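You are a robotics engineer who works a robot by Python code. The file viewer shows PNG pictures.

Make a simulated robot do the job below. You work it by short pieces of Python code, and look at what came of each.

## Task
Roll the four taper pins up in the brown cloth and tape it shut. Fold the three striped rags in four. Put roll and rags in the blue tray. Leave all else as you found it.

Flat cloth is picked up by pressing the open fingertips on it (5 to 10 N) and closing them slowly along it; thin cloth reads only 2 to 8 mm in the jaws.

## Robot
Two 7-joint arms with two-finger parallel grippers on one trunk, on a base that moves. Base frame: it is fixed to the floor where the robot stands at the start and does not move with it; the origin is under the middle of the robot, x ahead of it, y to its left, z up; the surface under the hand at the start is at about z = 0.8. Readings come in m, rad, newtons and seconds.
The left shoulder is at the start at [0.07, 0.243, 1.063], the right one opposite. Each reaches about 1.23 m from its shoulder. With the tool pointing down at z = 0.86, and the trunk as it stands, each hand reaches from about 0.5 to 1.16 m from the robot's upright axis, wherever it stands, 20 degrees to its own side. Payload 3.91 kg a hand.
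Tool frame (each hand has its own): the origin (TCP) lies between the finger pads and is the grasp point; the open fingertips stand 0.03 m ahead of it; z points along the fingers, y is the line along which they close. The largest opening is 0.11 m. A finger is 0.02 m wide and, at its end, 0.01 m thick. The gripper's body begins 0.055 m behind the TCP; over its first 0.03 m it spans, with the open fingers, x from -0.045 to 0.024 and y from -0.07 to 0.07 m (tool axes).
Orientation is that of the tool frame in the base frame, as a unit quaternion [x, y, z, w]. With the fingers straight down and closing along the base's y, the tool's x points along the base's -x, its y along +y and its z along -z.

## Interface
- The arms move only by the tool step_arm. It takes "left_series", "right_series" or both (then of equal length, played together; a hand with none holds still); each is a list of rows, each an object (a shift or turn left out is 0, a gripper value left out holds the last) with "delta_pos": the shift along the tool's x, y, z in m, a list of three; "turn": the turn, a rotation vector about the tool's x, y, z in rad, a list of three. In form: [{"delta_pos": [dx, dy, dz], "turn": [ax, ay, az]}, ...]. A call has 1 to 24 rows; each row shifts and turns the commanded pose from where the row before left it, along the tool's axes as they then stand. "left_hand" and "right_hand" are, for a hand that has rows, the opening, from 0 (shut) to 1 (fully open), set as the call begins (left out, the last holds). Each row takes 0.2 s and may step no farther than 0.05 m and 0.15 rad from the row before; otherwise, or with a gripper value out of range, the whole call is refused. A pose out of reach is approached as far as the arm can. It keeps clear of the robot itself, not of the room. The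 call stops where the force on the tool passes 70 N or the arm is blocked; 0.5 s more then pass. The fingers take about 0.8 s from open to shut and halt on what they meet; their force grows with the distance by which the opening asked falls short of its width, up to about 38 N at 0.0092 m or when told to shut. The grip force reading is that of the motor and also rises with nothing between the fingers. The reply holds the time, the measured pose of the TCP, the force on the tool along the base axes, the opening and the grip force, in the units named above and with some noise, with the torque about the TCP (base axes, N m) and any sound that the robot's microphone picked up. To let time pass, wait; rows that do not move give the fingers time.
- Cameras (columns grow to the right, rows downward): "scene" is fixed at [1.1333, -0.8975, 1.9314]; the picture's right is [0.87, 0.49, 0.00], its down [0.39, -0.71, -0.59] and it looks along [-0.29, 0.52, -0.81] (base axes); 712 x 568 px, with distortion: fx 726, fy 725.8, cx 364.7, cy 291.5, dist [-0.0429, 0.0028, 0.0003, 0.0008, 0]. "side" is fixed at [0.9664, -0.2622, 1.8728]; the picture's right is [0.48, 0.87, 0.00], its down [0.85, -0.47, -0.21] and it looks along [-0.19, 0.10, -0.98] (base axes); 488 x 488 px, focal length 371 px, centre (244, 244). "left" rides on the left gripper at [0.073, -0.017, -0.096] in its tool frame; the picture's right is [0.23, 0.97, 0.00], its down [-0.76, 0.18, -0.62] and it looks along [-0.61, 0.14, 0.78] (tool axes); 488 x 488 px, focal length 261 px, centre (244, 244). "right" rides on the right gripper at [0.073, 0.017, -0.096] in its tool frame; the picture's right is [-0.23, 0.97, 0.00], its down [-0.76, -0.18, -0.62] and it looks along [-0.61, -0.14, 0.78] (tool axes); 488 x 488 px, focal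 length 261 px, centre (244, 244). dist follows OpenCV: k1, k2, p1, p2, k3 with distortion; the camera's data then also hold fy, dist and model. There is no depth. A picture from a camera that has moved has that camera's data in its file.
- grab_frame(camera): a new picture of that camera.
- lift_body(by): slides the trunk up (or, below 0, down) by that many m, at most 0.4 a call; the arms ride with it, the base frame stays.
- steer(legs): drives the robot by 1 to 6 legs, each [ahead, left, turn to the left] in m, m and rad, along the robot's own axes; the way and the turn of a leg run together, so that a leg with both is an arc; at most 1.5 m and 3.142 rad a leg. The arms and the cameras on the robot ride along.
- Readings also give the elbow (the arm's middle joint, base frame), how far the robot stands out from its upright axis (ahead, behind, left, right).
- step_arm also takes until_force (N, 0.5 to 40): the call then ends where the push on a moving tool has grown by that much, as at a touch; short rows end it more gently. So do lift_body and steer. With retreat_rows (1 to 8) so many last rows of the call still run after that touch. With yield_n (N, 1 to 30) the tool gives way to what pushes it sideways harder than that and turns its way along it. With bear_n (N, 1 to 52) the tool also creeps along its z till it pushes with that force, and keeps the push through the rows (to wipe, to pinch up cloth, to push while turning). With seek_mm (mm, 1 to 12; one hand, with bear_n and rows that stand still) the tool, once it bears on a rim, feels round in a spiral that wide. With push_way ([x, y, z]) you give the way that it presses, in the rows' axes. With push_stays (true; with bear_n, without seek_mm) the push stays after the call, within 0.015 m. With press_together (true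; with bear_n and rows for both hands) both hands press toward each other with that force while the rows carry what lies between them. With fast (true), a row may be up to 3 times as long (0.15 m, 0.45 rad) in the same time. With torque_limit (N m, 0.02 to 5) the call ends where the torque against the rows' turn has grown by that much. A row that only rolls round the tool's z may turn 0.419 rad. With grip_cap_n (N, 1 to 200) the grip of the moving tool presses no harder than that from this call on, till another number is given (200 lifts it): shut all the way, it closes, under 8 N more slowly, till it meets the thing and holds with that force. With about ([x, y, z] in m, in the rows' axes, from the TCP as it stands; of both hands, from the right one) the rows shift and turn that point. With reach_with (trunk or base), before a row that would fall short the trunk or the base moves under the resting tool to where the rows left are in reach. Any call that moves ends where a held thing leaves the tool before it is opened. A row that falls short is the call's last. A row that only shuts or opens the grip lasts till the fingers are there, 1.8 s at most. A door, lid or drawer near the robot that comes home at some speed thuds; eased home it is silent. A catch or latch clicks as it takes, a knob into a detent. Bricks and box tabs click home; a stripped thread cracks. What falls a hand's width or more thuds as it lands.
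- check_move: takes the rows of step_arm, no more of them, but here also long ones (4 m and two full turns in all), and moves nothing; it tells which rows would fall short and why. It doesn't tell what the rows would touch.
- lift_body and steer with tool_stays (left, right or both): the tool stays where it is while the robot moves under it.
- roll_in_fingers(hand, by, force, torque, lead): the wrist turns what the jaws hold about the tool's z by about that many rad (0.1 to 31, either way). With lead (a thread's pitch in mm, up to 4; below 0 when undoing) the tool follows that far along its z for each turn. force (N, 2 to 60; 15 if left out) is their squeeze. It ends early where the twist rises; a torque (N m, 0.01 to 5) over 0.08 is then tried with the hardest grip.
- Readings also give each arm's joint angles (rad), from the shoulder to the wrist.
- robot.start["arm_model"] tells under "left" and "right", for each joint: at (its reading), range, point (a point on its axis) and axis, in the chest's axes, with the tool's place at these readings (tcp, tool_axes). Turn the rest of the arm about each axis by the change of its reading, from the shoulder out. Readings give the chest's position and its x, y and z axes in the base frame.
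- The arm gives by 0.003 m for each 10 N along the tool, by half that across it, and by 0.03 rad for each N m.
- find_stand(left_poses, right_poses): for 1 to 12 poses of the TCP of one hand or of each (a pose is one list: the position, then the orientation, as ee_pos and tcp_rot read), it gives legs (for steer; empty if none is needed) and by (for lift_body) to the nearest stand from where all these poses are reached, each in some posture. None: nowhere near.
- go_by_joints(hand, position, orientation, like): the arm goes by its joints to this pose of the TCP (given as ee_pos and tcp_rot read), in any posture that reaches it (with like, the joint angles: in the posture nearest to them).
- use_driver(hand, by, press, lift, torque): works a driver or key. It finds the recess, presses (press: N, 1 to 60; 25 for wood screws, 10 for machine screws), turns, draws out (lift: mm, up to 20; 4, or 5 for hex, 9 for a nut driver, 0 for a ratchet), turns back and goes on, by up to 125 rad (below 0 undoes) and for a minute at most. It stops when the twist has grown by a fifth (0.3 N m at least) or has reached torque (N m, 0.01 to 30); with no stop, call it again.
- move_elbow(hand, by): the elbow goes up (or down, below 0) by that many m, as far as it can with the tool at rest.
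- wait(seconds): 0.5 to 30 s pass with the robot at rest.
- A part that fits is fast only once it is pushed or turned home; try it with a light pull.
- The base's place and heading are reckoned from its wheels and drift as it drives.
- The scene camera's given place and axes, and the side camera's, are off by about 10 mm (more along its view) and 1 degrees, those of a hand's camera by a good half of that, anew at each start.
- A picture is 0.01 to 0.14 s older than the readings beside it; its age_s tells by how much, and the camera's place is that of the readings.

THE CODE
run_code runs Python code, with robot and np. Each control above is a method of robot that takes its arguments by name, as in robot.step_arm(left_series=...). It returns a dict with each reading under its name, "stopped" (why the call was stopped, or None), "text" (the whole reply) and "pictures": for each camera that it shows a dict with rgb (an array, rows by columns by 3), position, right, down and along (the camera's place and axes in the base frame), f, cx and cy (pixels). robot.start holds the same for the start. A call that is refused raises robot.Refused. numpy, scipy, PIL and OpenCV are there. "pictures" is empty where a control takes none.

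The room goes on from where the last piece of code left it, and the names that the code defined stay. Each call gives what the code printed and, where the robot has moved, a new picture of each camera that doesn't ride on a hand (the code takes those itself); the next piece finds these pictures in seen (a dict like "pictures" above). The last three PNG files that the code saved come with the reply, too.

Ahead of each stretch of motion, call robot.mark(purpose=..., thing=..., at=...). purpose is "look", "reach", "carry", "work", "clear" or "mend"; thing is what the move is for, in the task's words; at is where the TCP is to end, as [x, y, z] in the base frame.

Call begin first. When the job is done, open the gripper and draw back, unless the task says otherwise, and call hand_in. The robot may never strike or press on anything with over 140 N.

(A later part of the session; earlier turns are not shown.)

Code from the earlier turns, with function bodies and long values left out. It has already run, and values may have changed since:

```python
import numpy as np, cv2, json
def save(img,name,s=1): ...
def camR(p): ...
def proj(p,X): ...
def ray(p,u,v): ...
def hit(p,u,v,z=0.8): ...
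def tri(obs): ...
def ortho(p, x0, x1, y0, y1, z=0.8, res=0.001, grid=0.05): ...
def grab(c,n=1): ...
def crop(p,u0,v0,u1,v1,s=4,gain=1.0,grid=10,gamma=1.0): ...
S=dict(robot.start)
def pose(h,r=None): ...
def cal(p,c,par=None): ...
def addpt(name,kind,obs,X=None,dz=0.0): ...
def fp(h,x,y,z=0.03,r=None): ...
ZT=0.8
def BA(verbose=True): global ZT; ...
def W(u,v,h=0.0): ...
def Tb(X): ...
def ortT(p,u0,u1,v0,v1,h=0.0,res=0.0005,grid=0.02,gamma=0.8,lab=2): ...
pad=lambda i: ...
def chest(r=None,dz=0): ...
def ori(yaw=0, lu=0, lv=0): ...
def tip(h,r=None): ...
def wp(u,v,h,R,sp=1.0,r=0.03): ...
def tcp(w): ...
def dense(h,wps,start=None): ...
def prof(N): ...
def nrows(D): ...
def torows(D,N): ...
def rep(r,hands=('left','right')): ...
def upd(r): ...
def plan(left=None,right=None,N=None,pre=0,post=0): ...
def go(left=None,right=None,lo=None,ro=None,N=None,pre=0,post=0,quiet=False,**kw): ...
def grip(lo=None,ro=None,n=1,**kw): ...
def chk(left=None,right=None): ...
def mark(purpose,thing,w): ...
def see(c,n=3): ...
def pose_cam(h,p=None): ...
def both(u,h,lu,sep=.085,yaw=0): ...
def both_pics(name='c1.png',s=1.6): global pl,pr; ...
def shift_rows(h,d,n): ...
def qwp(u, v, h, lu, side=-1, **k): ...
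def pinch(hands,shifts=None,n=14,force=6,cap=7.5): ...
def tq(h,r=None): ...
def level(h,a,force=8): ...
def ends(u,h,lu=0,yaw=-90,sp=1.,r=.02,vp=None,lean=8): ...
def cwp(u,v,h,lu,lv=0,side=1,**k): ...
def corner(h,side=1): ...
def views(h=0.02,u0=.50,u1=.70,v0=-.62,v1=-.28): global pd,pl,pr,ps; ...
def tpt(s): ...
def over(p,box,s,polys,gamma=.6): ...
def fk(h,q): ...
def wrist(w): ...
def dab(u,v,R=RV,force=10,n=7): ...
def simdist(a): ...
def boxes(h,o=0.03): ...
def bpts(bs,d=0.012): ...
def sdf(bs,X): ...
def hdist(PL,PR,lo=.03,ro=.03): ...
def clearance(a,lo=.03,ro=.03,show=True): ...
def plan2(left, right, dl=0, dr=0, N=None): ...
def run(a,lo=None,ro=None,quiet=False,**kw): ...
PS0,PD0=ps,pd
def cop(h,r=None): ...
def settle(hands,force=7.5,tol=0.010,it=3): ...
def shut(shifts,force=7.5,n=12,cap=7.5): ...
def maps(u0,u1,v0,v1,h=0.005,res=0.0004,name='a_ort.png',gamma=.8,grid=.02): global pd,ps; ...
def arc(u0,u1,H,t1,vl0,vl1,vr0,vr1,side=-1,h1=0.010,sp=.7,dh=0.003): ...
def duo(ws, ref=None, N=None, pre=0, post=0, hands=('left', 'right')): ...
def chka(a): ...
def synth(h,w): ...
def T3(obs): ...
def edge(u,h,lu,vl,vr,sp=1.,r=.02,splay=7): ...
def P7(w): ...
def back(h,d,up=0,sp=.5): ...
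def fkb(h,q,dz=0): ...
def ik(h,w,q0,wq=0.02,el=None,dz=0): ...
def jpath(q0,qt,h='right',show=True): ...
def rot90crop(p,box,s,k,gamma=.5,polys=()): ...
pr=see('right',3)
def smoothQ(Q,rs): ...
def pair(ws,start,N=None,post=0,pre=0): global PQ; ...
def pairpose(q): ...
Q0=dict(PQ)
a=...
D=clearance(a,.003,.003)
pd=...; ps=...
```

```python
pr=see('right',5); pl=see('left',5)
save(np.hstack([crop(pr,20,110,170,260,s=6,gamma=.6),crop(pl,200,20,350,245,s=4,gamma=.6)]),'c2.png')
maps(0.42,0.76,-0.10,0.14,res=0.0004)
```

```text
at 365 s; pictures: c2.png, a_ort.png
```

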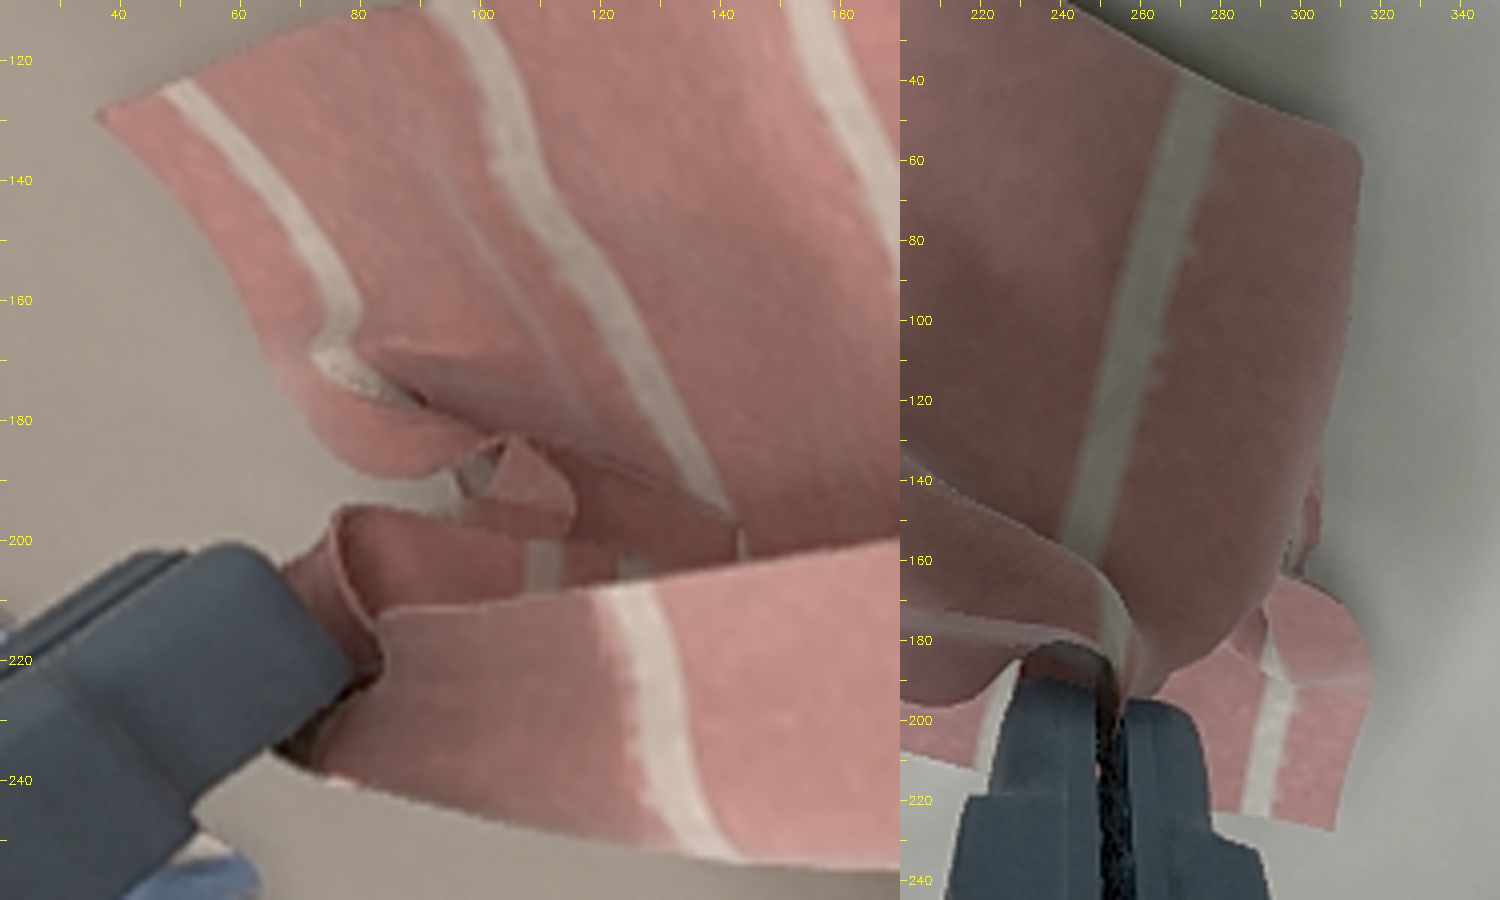

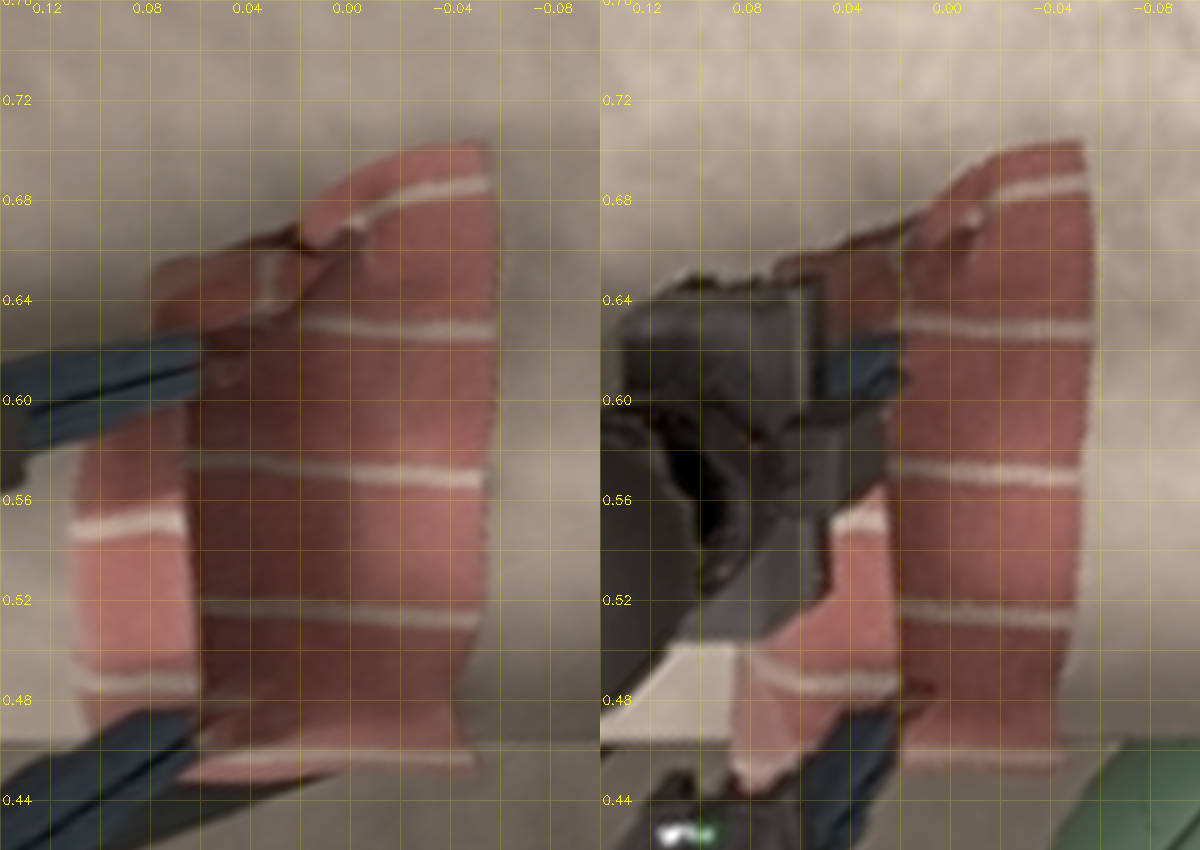

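```python
print('table corner',T3([(PS0,293,58),(PD0,303,38)]), 'cloth tip',T3([(PS0,513,84),(PD0,433,142)]))
Q0=dict(PQ)
a=pair([dict(u=0.535,v=0.035,h=0.135,f=22,g=0,sep=0.137,sp=.55,r=.03),
        dict(u=0.523,v=0.115,h=0.10,f=38,sp=.55,r=.04),
        dict(u=0.523,v=0.195,h=0.036,f=45,sp=.5)],Q0,post=1)
D=clearance(a,.003,.003); chka(a)
```

```text
table corner (array([ 0.2921,  0.3296, -0.0253]), array([0.0008, 0.0008])) cloth tip (array([0.8576, 0.3436, 0.0091]), array([0.0002, 0.0002]))
hand gap mm [23 22 20 18 16 15 14 13 12 12 11 11 11 11] | body low [0.039 0.065] max u [0.697 0.534]
14 rows: right hand would fall short: row 12, 13 (row 12: the arm would meet the robot's body; short by 0.02 m and 0.017 rad; no clear posture reaches the last pose from here; it does with the base 0.071 m ahead and 0.071 to the left; it does with the tool turned by [0.244, 0.052, 0.035] rad about the base axes; with reach_with the robot looks for a place from which the rows are in reach)
at 365 s; pictures: scene, side
```

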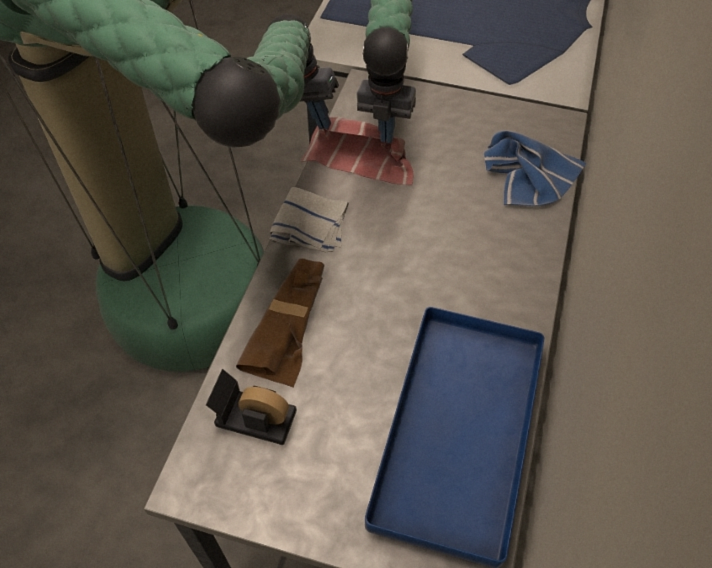

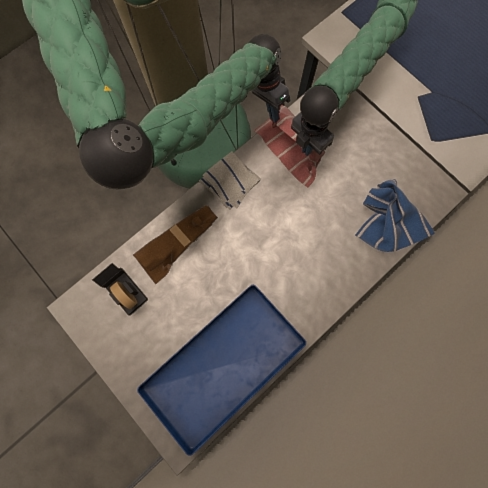

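```python
a=pair([dict(u=0.55,v=0.03,h=0.17,psi=15,yl=-75,yr=105,f=10,g=0,sep=0.136,sp=.7,r=.05),
        dict(u=0.49,v=0.04,h=0.275,psi=60,yl=-30,yr=150,f=8,sp=.7,r=.04),
        dict(u=0.462,v=0.04,h=0.235,psi=90,yl=0,yr=180,f=5,sp=.6,r=.03),
        dict(u=0.50,v=0.04,h=0.15,f=10,sp=.6,r=.04),
        dict(u=0.60,v=0.04,h=0.07,f=8,sp=.6,r=.04),
        dict(u=0.672,v=0.04,h=0.035,f=0,sp=.5)],Q0,post=1)
D=clearance(a,.003,.003)
if D.min()>0.008 and chka(a):
    mark('work','red striped rag',W(0.672,0.11,0.065))
    run(a)
    both_pics()
    maps(0.40,0.76,-0.14,0.22,res=0.0005)
```

```text
hand gap mm [23 22 21 20 20 20 20 21 21 21 21 21 21 21 21 21 21 21 21 21 21 21 21 21
 21 21] | body low [0.109 0.109] max u [0.719 0.777]
26 rows: left hand would fall short: row 6, 7, 8 (row 6: joint 4 at its end (1 is at the shoulder); short by 0.032 m and 0.227 rad; another posture of the arm reaches the last pose; with reach_with the robot looks for a place from which the rows are in reach)
at 365 s; pictures: scene, side
```

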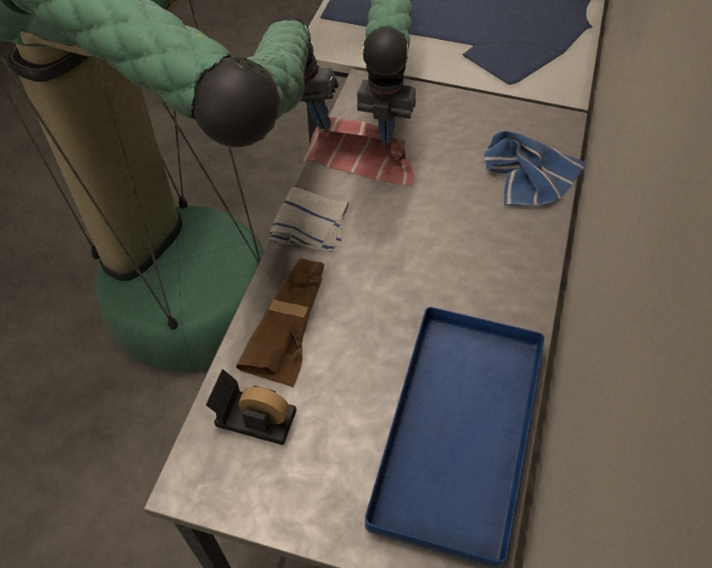

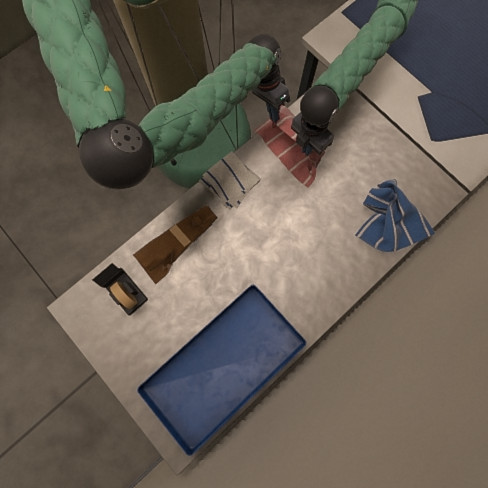

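```python
print(Tb(fkb('left',np.array(S['left_joint angles']))[0][1]),Tb(fkb('right',np.array(S['right_joint angles']))[0][1]))
a=pair([dict(u=0.56,v=0.03,h=0.17,psi=15,yl=-75,yr=105,f=8,g=0,sep=0.136,sp=.7,r=.05),
        dict(u=0.52,v=0.035,h=0.27,psi=60,yl=-30,yr=150,f=-3,sp=.7,r=.04),
        dict(u=0.472,v=0.035,h=0.235,psi=90,yl=0,yr=180,f=-11,sp=.6,r=.03),
        dict(u=0.495,v=0.035,h=0.15,f=-2,sp=.6,r=.04),
        dict(u=0.60,v=0.035,h=0.07,f=5,sp=.6,r=.04),
        dict(u=0.668,v=0.035,h=0.04,f=0,sp=.5)],Q0,post=1)
D=clearance(a,.003,.003)
if D.min()>0.008 and chka(a):
    mark('work','red striped rag',W(0.668,0.105,0.07))
    run(a)
    both_pics()
    maps(0.40,0.76,-0.14,0.22,res=0.0005)
```

```text
[0.12573541 0.22519656 0.57301175] [ 0.01731755 -0.24752784  0.57513896]
hand gap mm [23 22 21 21 21 21 21 21 21 21 21 21 21 21 21 21 21 21 21 21 21 21 21 21
 21 21] | body low [0.114 0.114] max u [0.715 0.773]
26 rows: every row is in reach
t=371.8 stop=None
  left tip=[0.6687 0.1046 0.0406] open=0.0019 grip=22.5 F=[-0.3  0.3 -0.5]
  right tip=[ 0.667  -0.031   0.0392] open=0.0024 grip=22.2 F=[-0.9 -0.2  0. ]
  left joints allow a turn about the tool's z of: [4.189, -2.443] | right joints allow a turn about the tool's z of: [4.887, -1.047]
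at 372 s; pictures: scene, side, c1.png, a_ort.png
```

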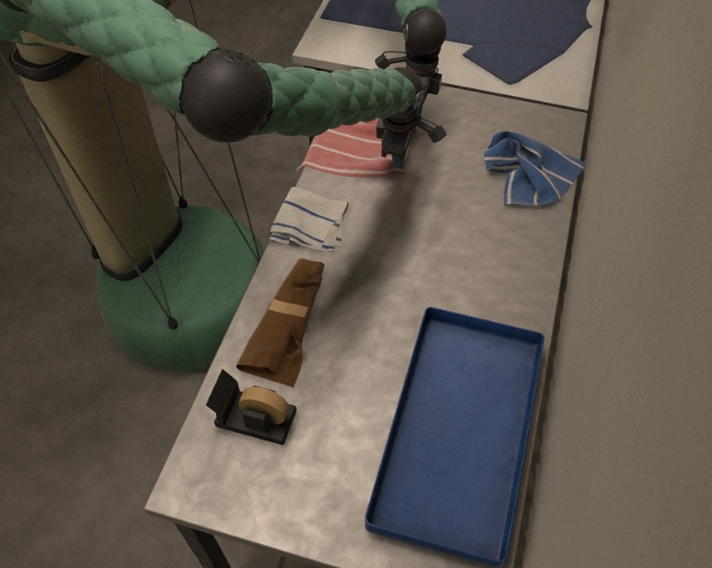

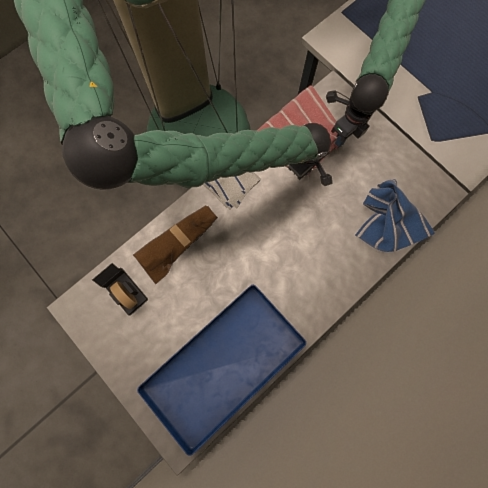

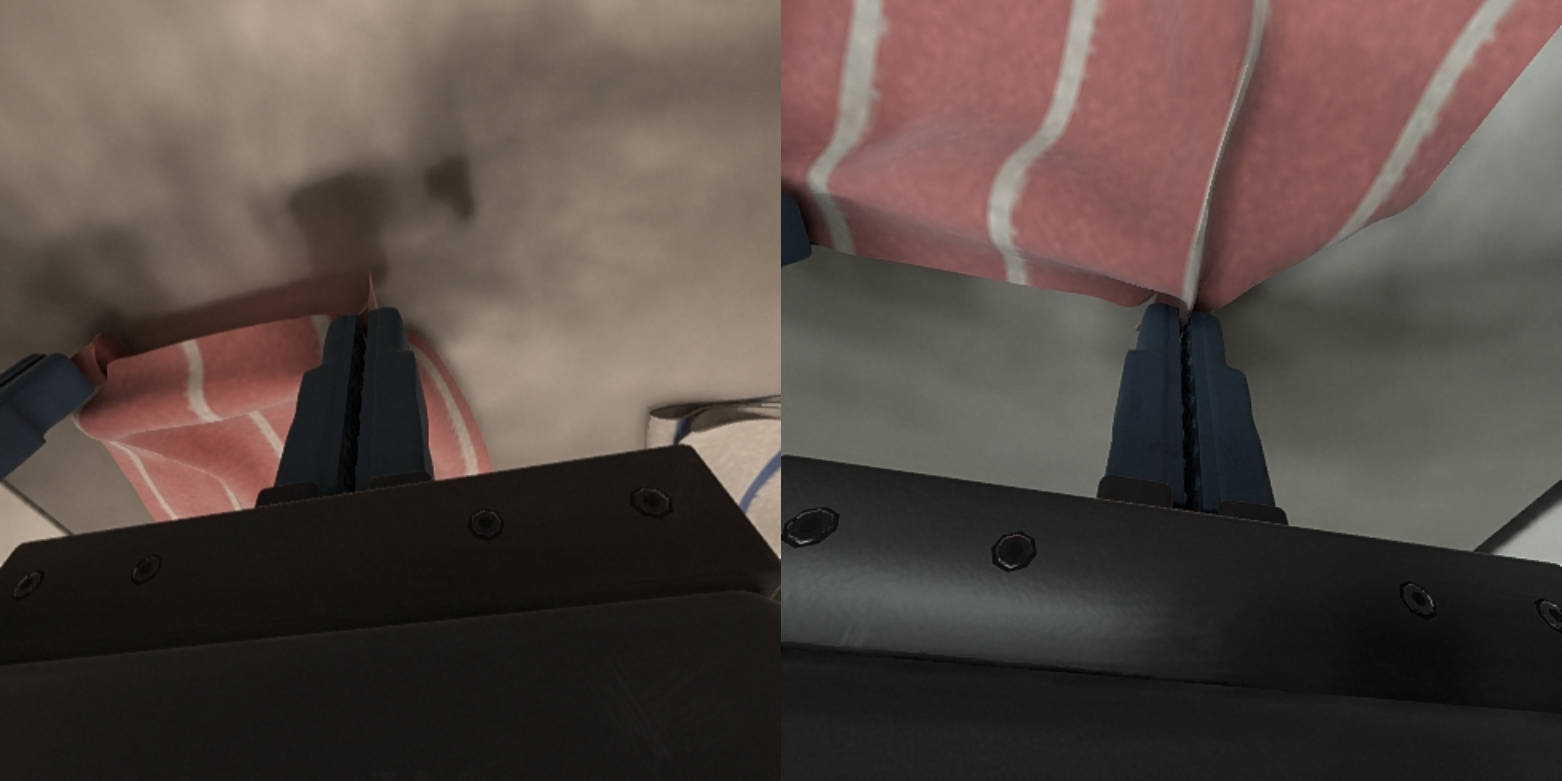

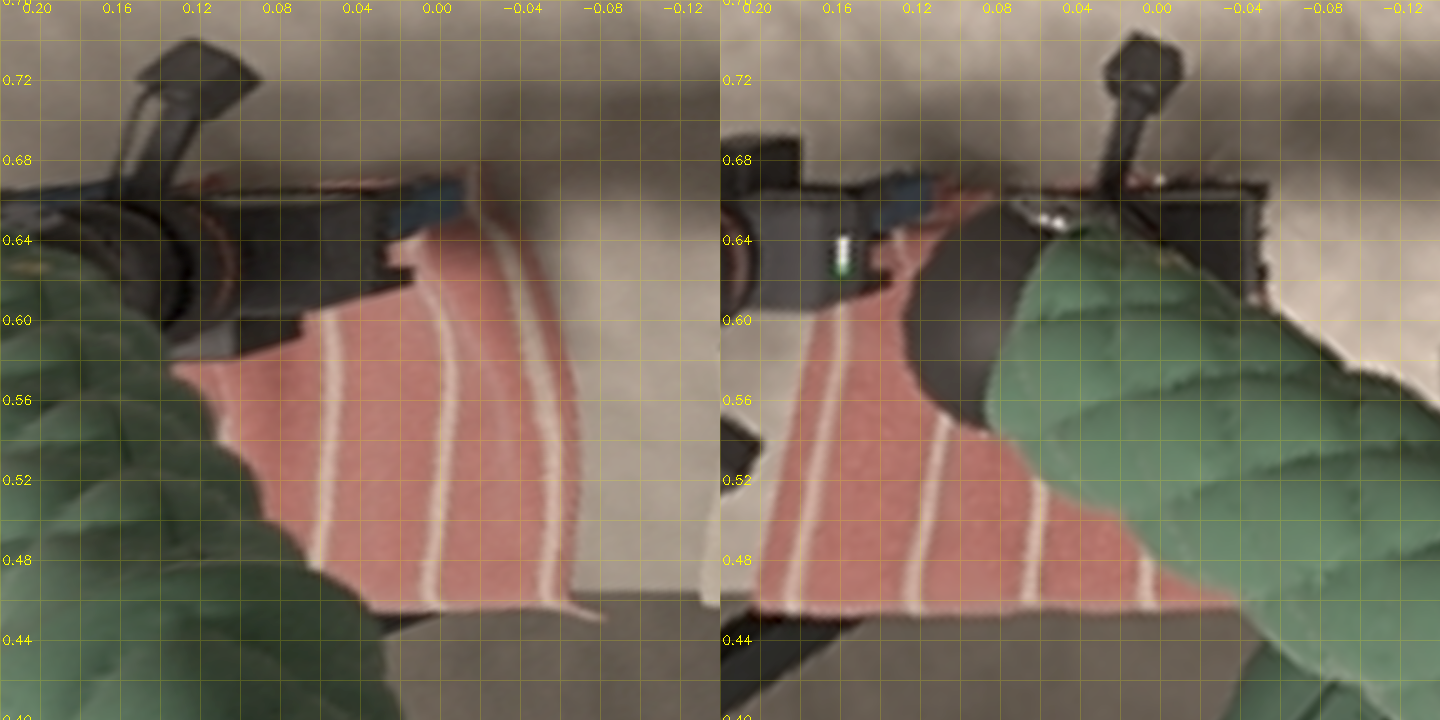

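```python
Q0=dict(PQ)
ps=see('scene',5); pd=see('side',5)
save(np.hstack([crop(ps,285,110,365,190,s=9,gamma=.6),crop(pd,245,70,335,150,s=9,gamma=.6)]),'b.png')
a=pair([dict(u=0.681,h=0.018,sp=.35)],Q0,post=1)
run(a)
maps(0.40,0.76,-0.14,0.22,res=0.0005)
save(np.hstack([crop(ps,285,110,365,190,s=9,gamma=.6),crop(pd,245,70,335,150,s=9,gamma=.6)]),'b2.png')
```

```text
t=373.2 stop=None
  left tip=[0.6822 0.1041 0.018 ] open=0.0019 grip=23.3 F=[ 0.6  0.4 -0.4]
  right tip=[ 0.6801 -0.0316  0.0184] open=0.0024 grip=22.0 F=[-1.4 -0.3  0.1]
  left joints allow a turn about the tool's z of: [4.189, -2.793] | right joints allow a turn about the tool's z of: [5.061, -1.047]
at 373 s; pictures: scene, side, b.png, a_ort.png, b2.png
```

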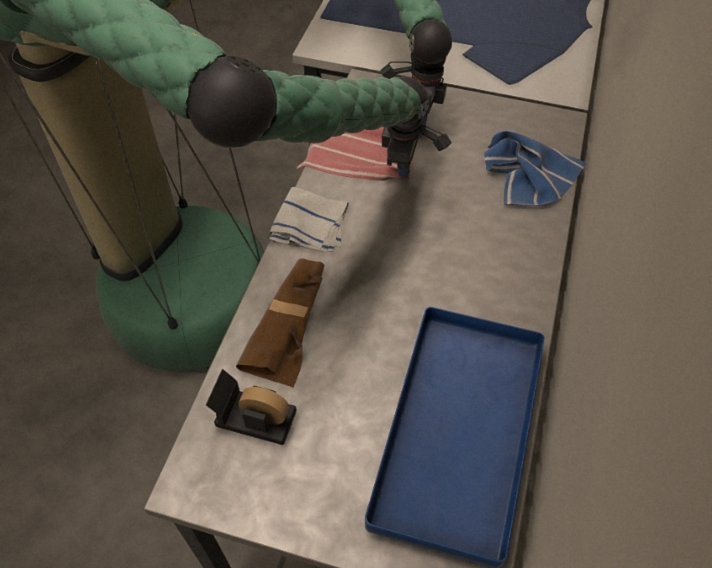

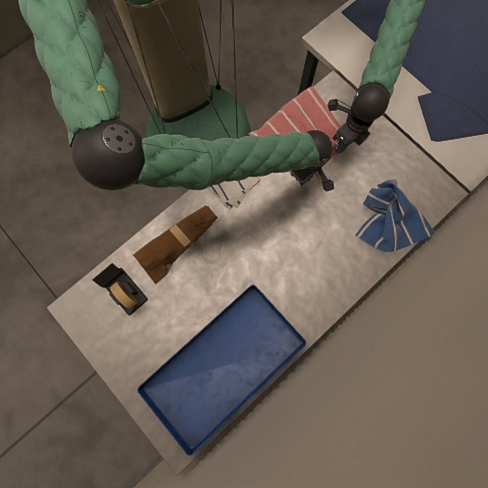

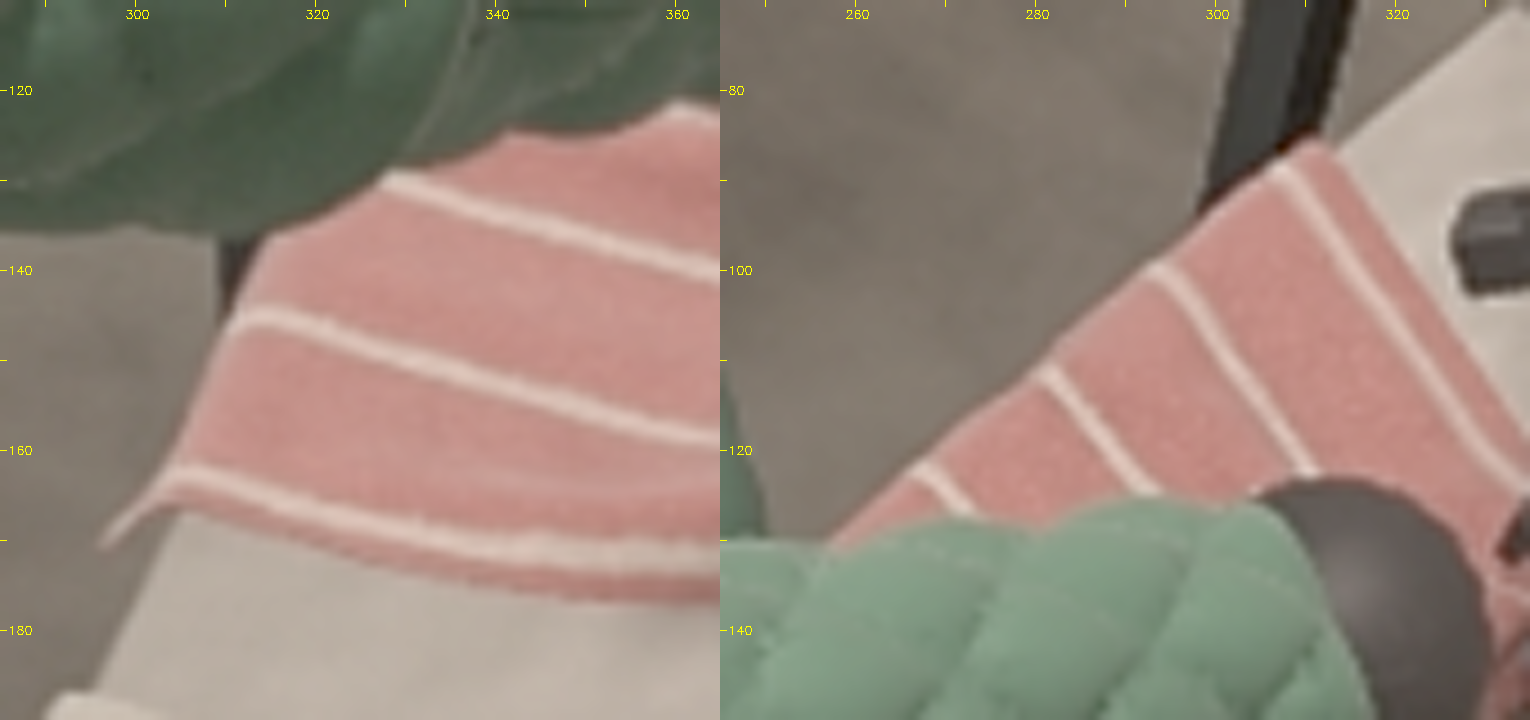

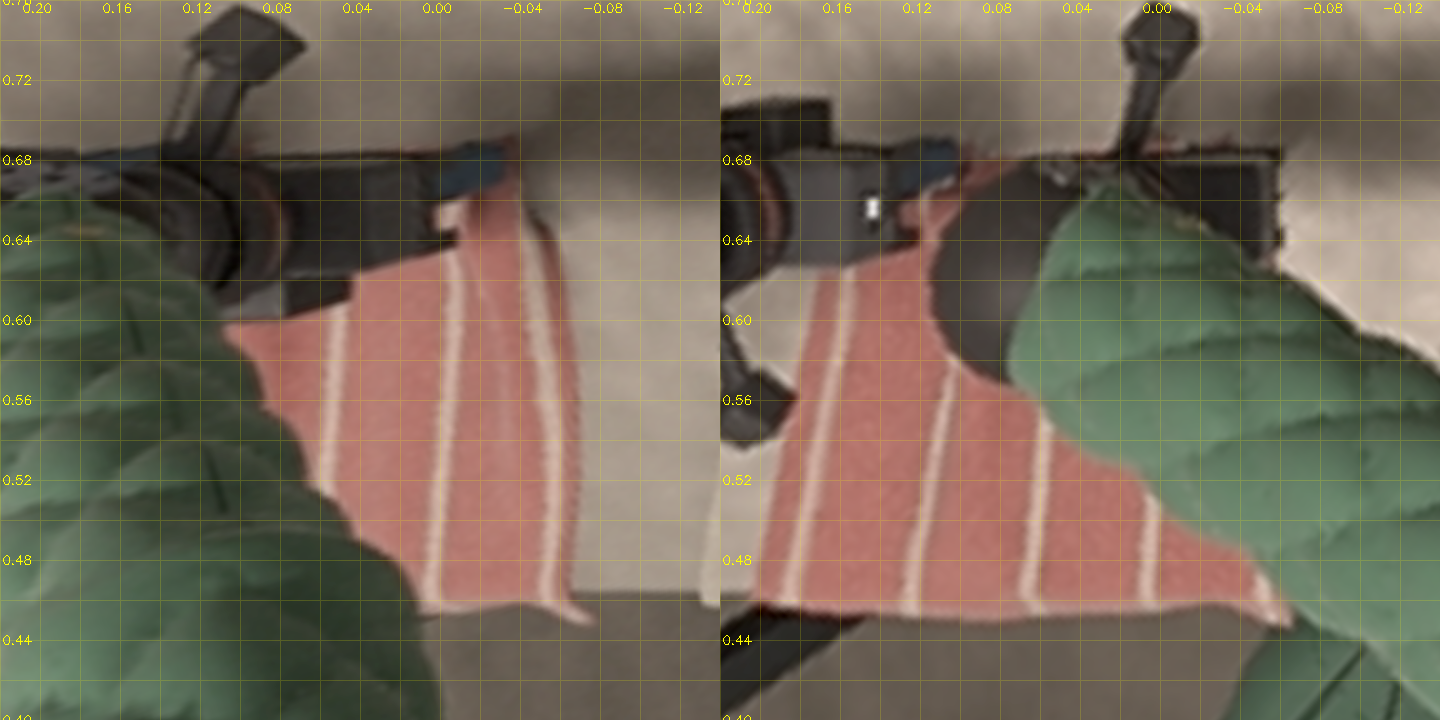

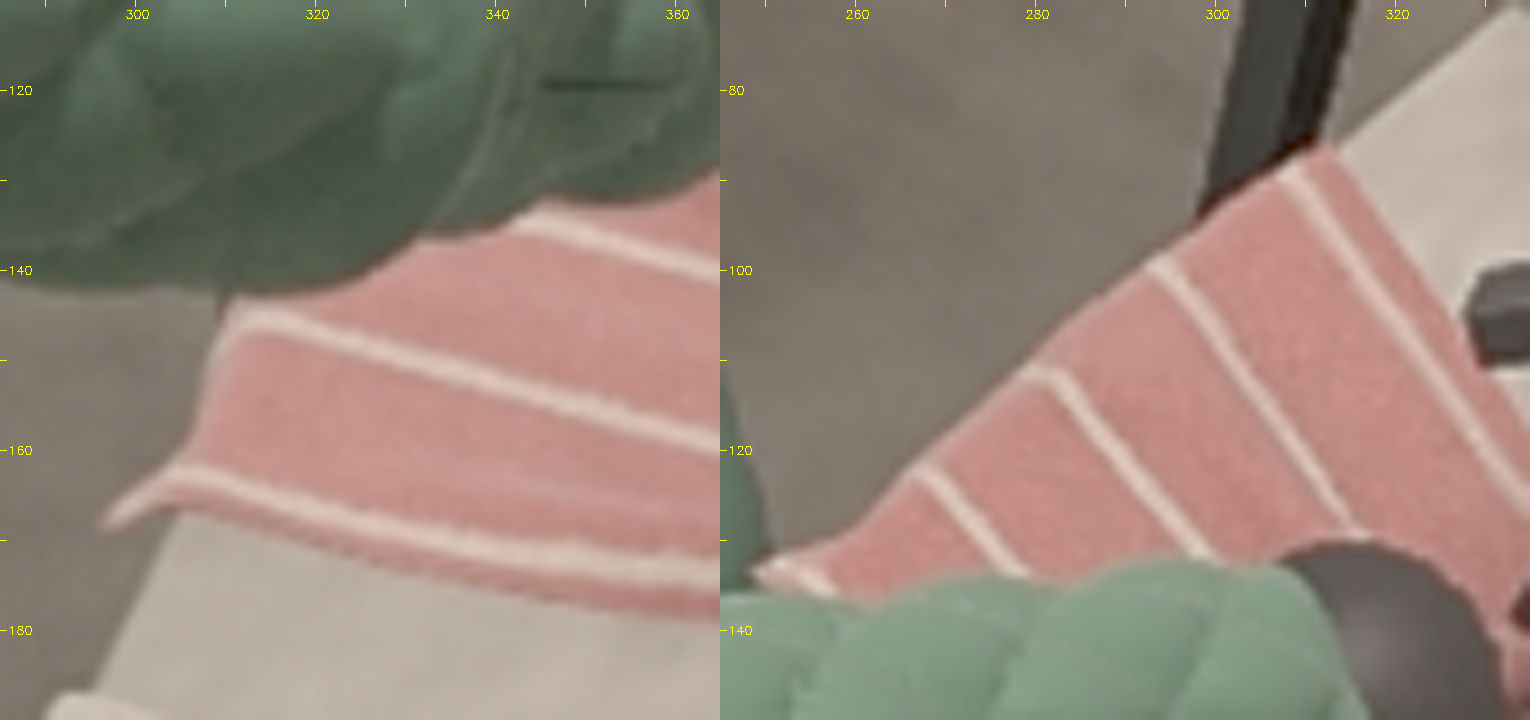

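```python
print(T3([(ps,296.3,169.2),(pd,248.3,133.7)]))
for t in (0,-0.01,-0.02,-0.03): print(t,Tb(hit(pd,278.5,111.5,ZT+t)).round(3),Tb(hit(pd,310.5,86,ZT+t)).round(3), Tb(hit(pd,292,99,ZT+t)).round(3))
both_pics()
```

```text
(array([ 0.4394, -0.0589, -0.0155]), array([0.0008, 0.0008]))
0 [ 0.452  0.06  -0.   ] [ 0.454  0.202 -0.   ] [ 0.448  0.124 -0.   ]
-0.01 [ 0.448  0.065 -0.01 ] [ 0.45   0.208 -0.01 ] [ 0.444  0.13  -0.01 ]
-0.02 [ 0.444  0.07  -0.02 ] [ 0.446  0.215 -0.02 ] [ 0.44   0.135 -0.02 ]
-0.03 [ 0.44   0.075 -0.03 ] [ 0.442  0.221 -0.03 ] [ 0.436  0.141 -0.03 ]
at 373 s; pictures: c1.png
```

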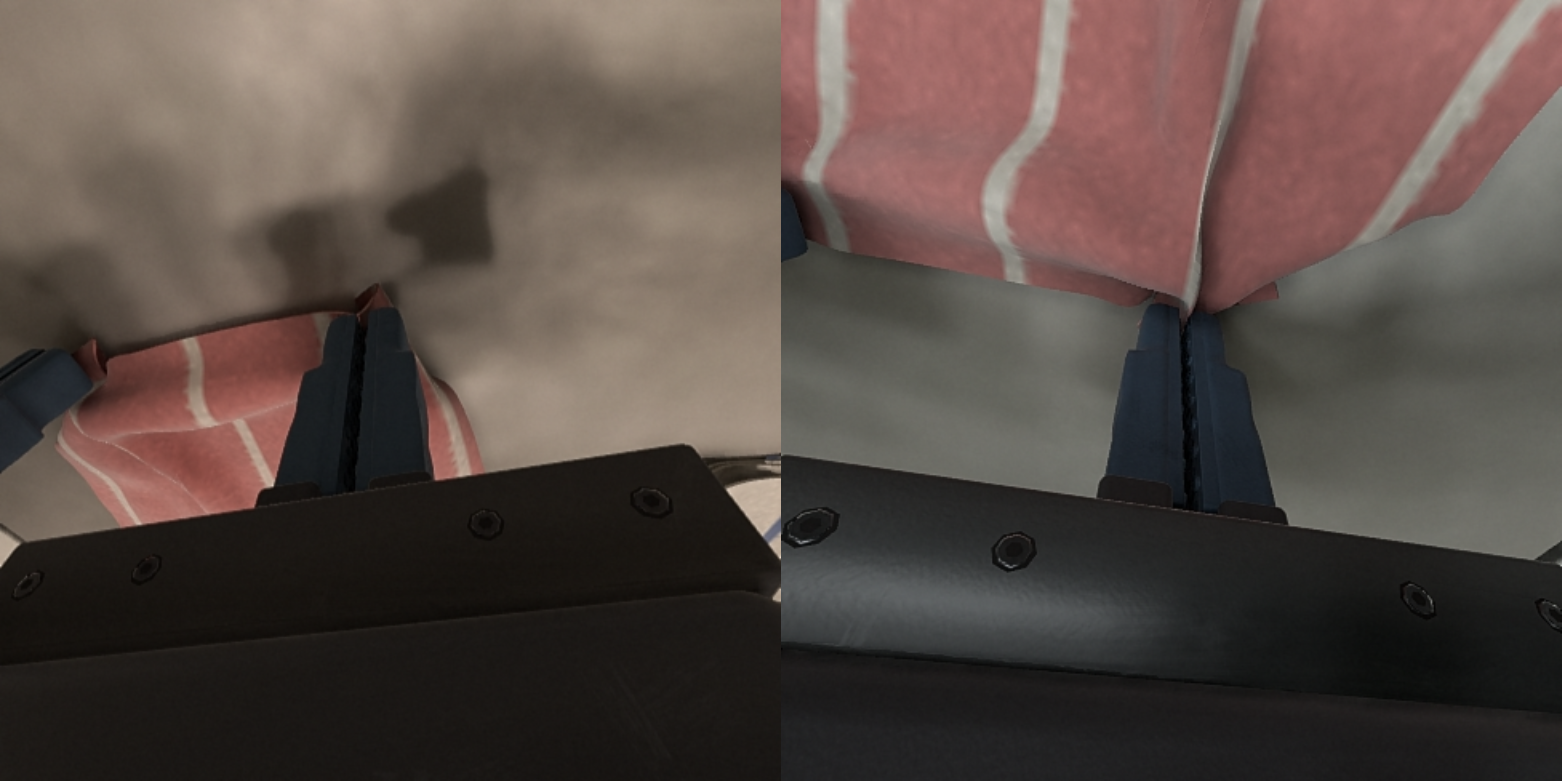

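```python
Q0=dict(PQ)
a=pair([dict(u=0.6845,h=0.011,psi=90.5,sp=.3)],Q0)
run(a)
e1=edge(0.50,0.10,-30,0.16,-0.04,r=.05); e2=edge(0.415,0.05,-65,0.172,-0.034,r=.02,splay=3); e3=edge(0.405,0.008,-78,0.172,-0.034,sp=.7,splay=3)
Lw=[wp(0.685,0.112,0.05,ori(-8,0,8),sp=.6,r=.025),wp(0.52,0.16,0.10,ori(-62,-28,5),r=.05),e2[0],e3[0]]
Rw=[wp(0.684,-0.038,0.05,ori(172,0,-8),sp=.6,r=.025),wp(0.52,-0.04,0.10,ori(118,-28,-5),r=.05),e2[1],e3[1]]
a=plan(Lw,Rw,pre=2,post=1)
D=clearance(a,.045,.045)
if D.min()>0.008 and chka(a):
    mark('reach','red striped rag',edge(0.4595,0.004,-78,0.172,-0.034)[0])
    run(a,lo=.045,ro=.045)
    pr=see('right'); pl=see('left')
    save(np.hstack([rot90crop(pl,(60,20,440,330),3,1),rot90crop(pr,(48,20,428,330),3,-1)]),'c1.png')
    maps(0.40,0.76,-0.14,0.22,res=0.0005)
```

```text
t=373.9 stop=None
  left tip=[0.6845 0.1042 0.01  ] open=0.0019 grip=23.3 F=[-0.6  0.6 -0.4]
  right tip=[ 0.6857 -0.0318  0.0106] open=0.0024 grip=21.3 F=[-1.5 -0.2  0.6]
  left joints allow a turn about the tool's z of: [4.189, -2.967] | right joints allow a turn about the tool's z of: [5.061, -1.047]
hand gap mm [ 20  20  25  33  34  33  28  31  46  66  84  98 107 113 118 121 123 125
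 125 125 125] | body low [0.084 0.085] max u [0.734 0.792]
21 rows: every row is in reach
t=379.5 stop=None
  left tip=[0.4045 0.1721 0.0074] open=0.0448 grip=0.0 F=[-0.7  1.3 -0.4]
  right tip=[ 0.4053 -0.0342  0.0067] open=0.0448 grip=0.1 F=[-1.  -0.6  0. ]
  left joints allow a turn about the tool's z of: [3.491, -2.618] | right joints allow a turn about the tool's z of: [2.967, -3.491]
at 380 s; pictures: scene, side, c1.png, a_ort.png
```

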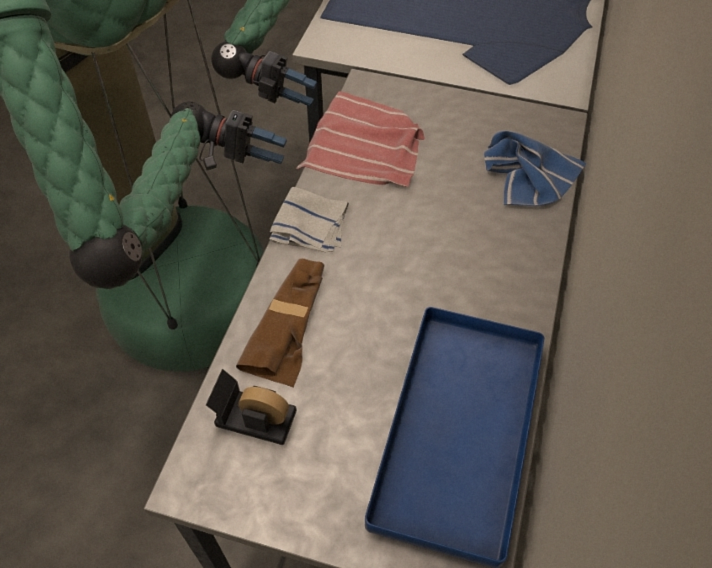

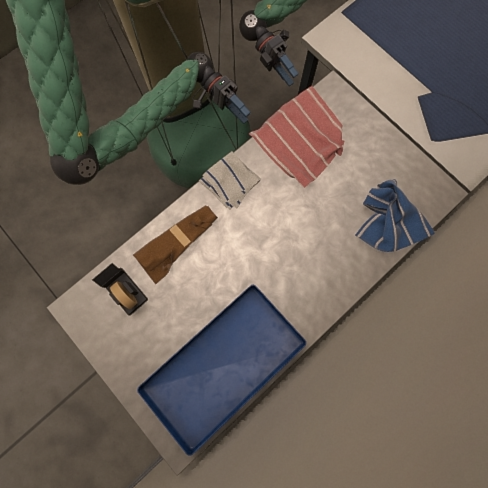

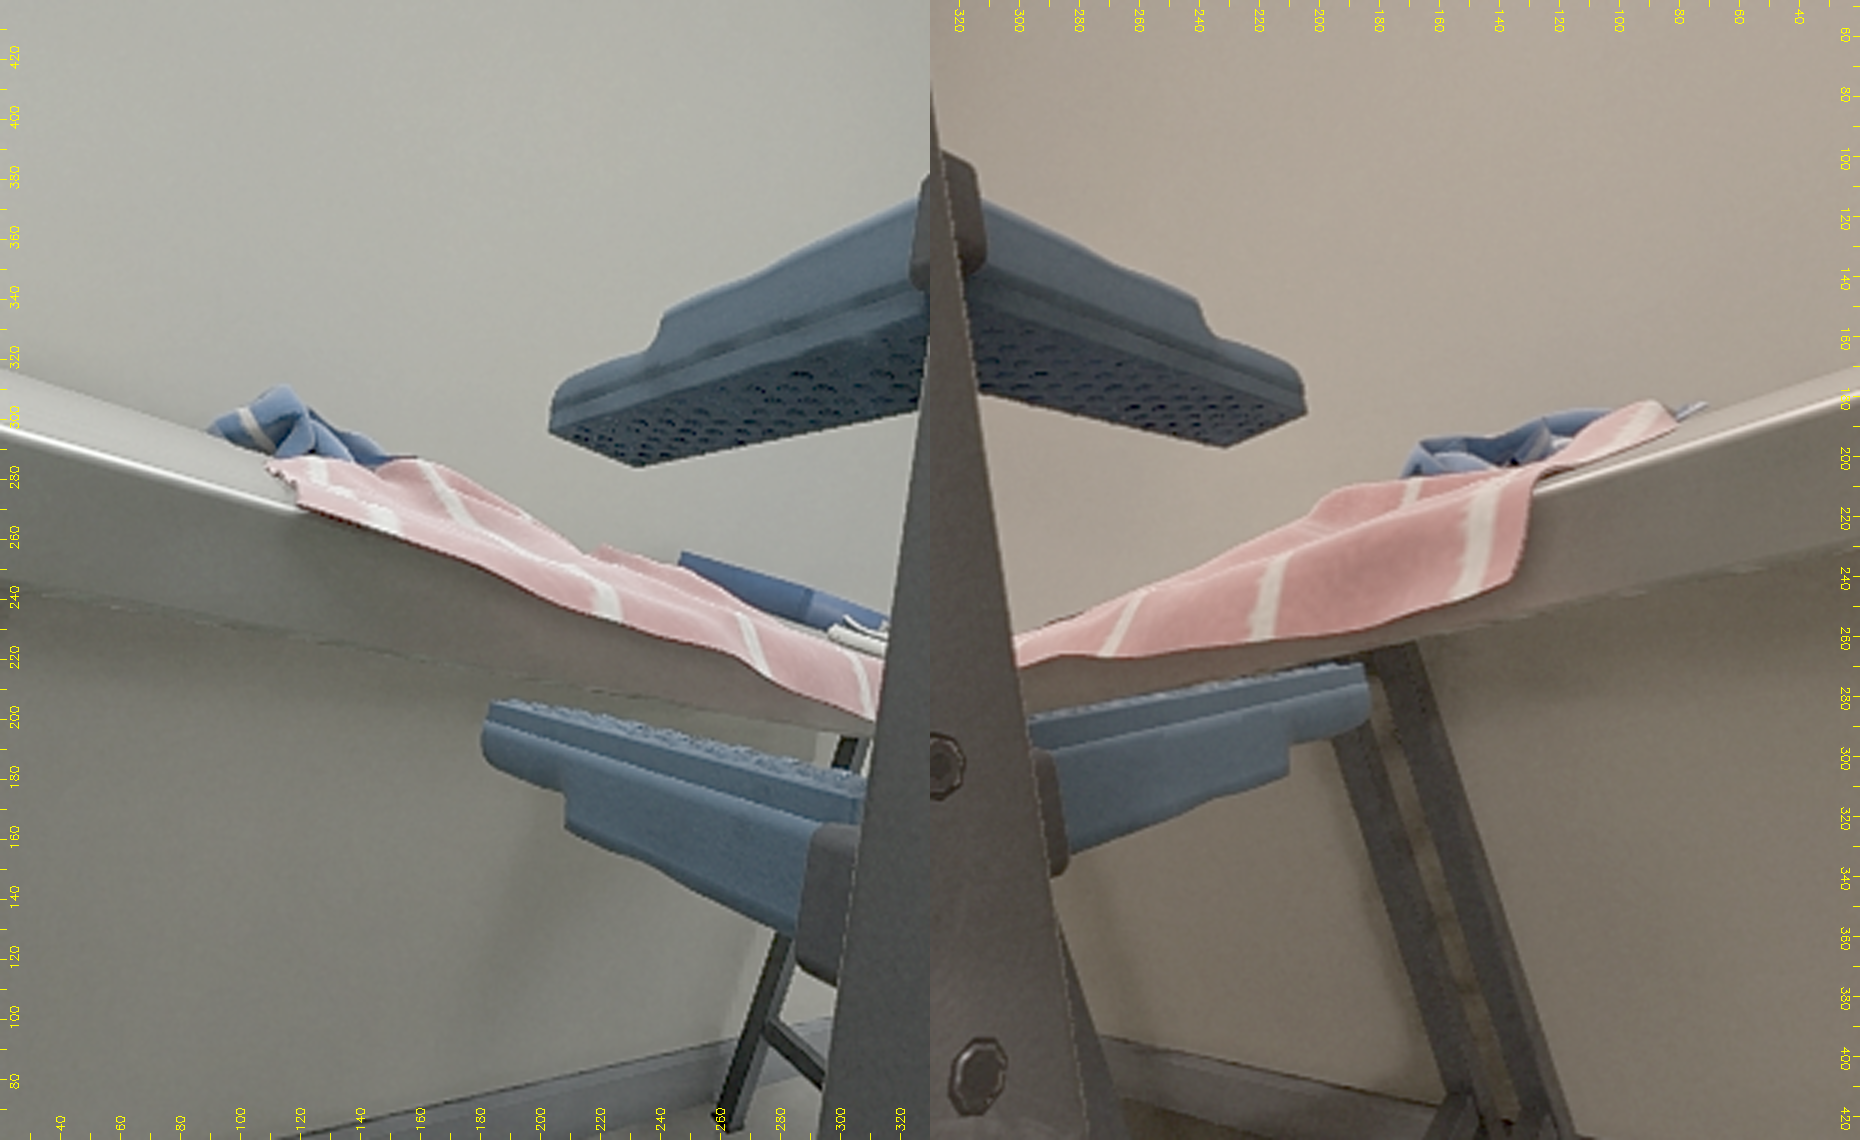

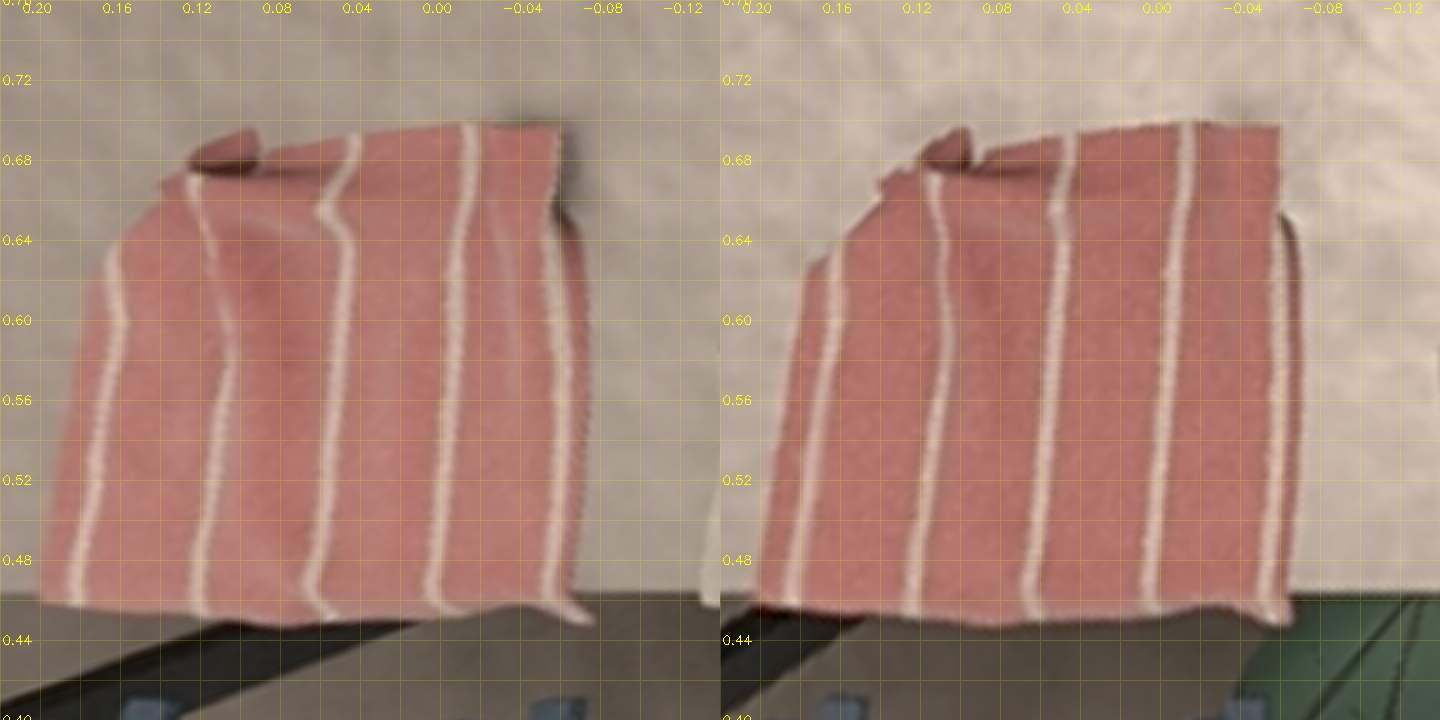

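```python
def RP(x,y): return (48+y/3, 330-(x-930)/3)
def LP(x,y): return (440-y/3, 20+x/3)
save(np.hstack([crop(ps,285,80,365,190,s=8,gamma=.6),crop(pd,240,70,335,180,s=8,gamma=.6)]),'b.png')
for n,px,uv in [('D',(1510,579),(0.447,-0.077)),('s1',(1468,593),(0.449,-0.068)),('s2',(1262,640),(0.451,-0.008)),('s3',(1108,656),(0.449,0.052))]:
    q=proj(ps,W(*uv,0.005)); print(n,T3([(pr,*RP(*px)),(ps,*q)]))
for n,px,uv in [('C',(300,506),(0.459,0.203)),('s5',(385,533),(0.457,0.182)),('s4',(610,619),(0.452,0.123)),('s3',(762,675),(0.449,0.060))]:
    q=proj(pd,W(*uv,0.005)); print(n,T3([(pl,*LP(*px)),(pd,*q)]))
print('s3 both',T3([(pl,*LP(762,675)),(pr,*RP(1108,656))]),'s2 both',T3([(pl,*LP(868,718)),(pr,*RP(1262,640))]))
```

```text
D (array([ 0.4396, -0.0595, -0.0122]), array([0.0011, 0.0011]))
s1 (array([ 0.4413, -0.0498, -0.0131]), array([0.0009, 0.0009]))
s2 (array([ 0.4446,  0.008 , -0.0122]), array([0.0008, 0.0008]))
s3 (array([ 0.4443,  0.0642, -0.0066]), array([0., 0.]))
C (array([0.4581, 0.2043, 0.0028]), array([0.0001, 0.0001]))
s5 (array([0.456 , 0.1857, 0.0017]), array([0.0015, 0.0015]))
s4 (array([ 0.4491,  0.128 , -0.003 ]), array([0.0007, 0.0007]))
s3 (array([ 0.4456,  0.0679, -0.0078]), array([0.0023, 0.0023]))
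s3 both (array([ 0.4482,  0.0685, -0.0074]), array([0.0004, 0.0004])) s2 both (array([ 0.4474,  0.0095, -0.0135]), array([0.0005, 0.0005]))
at 380 s; pictures: b.png
```

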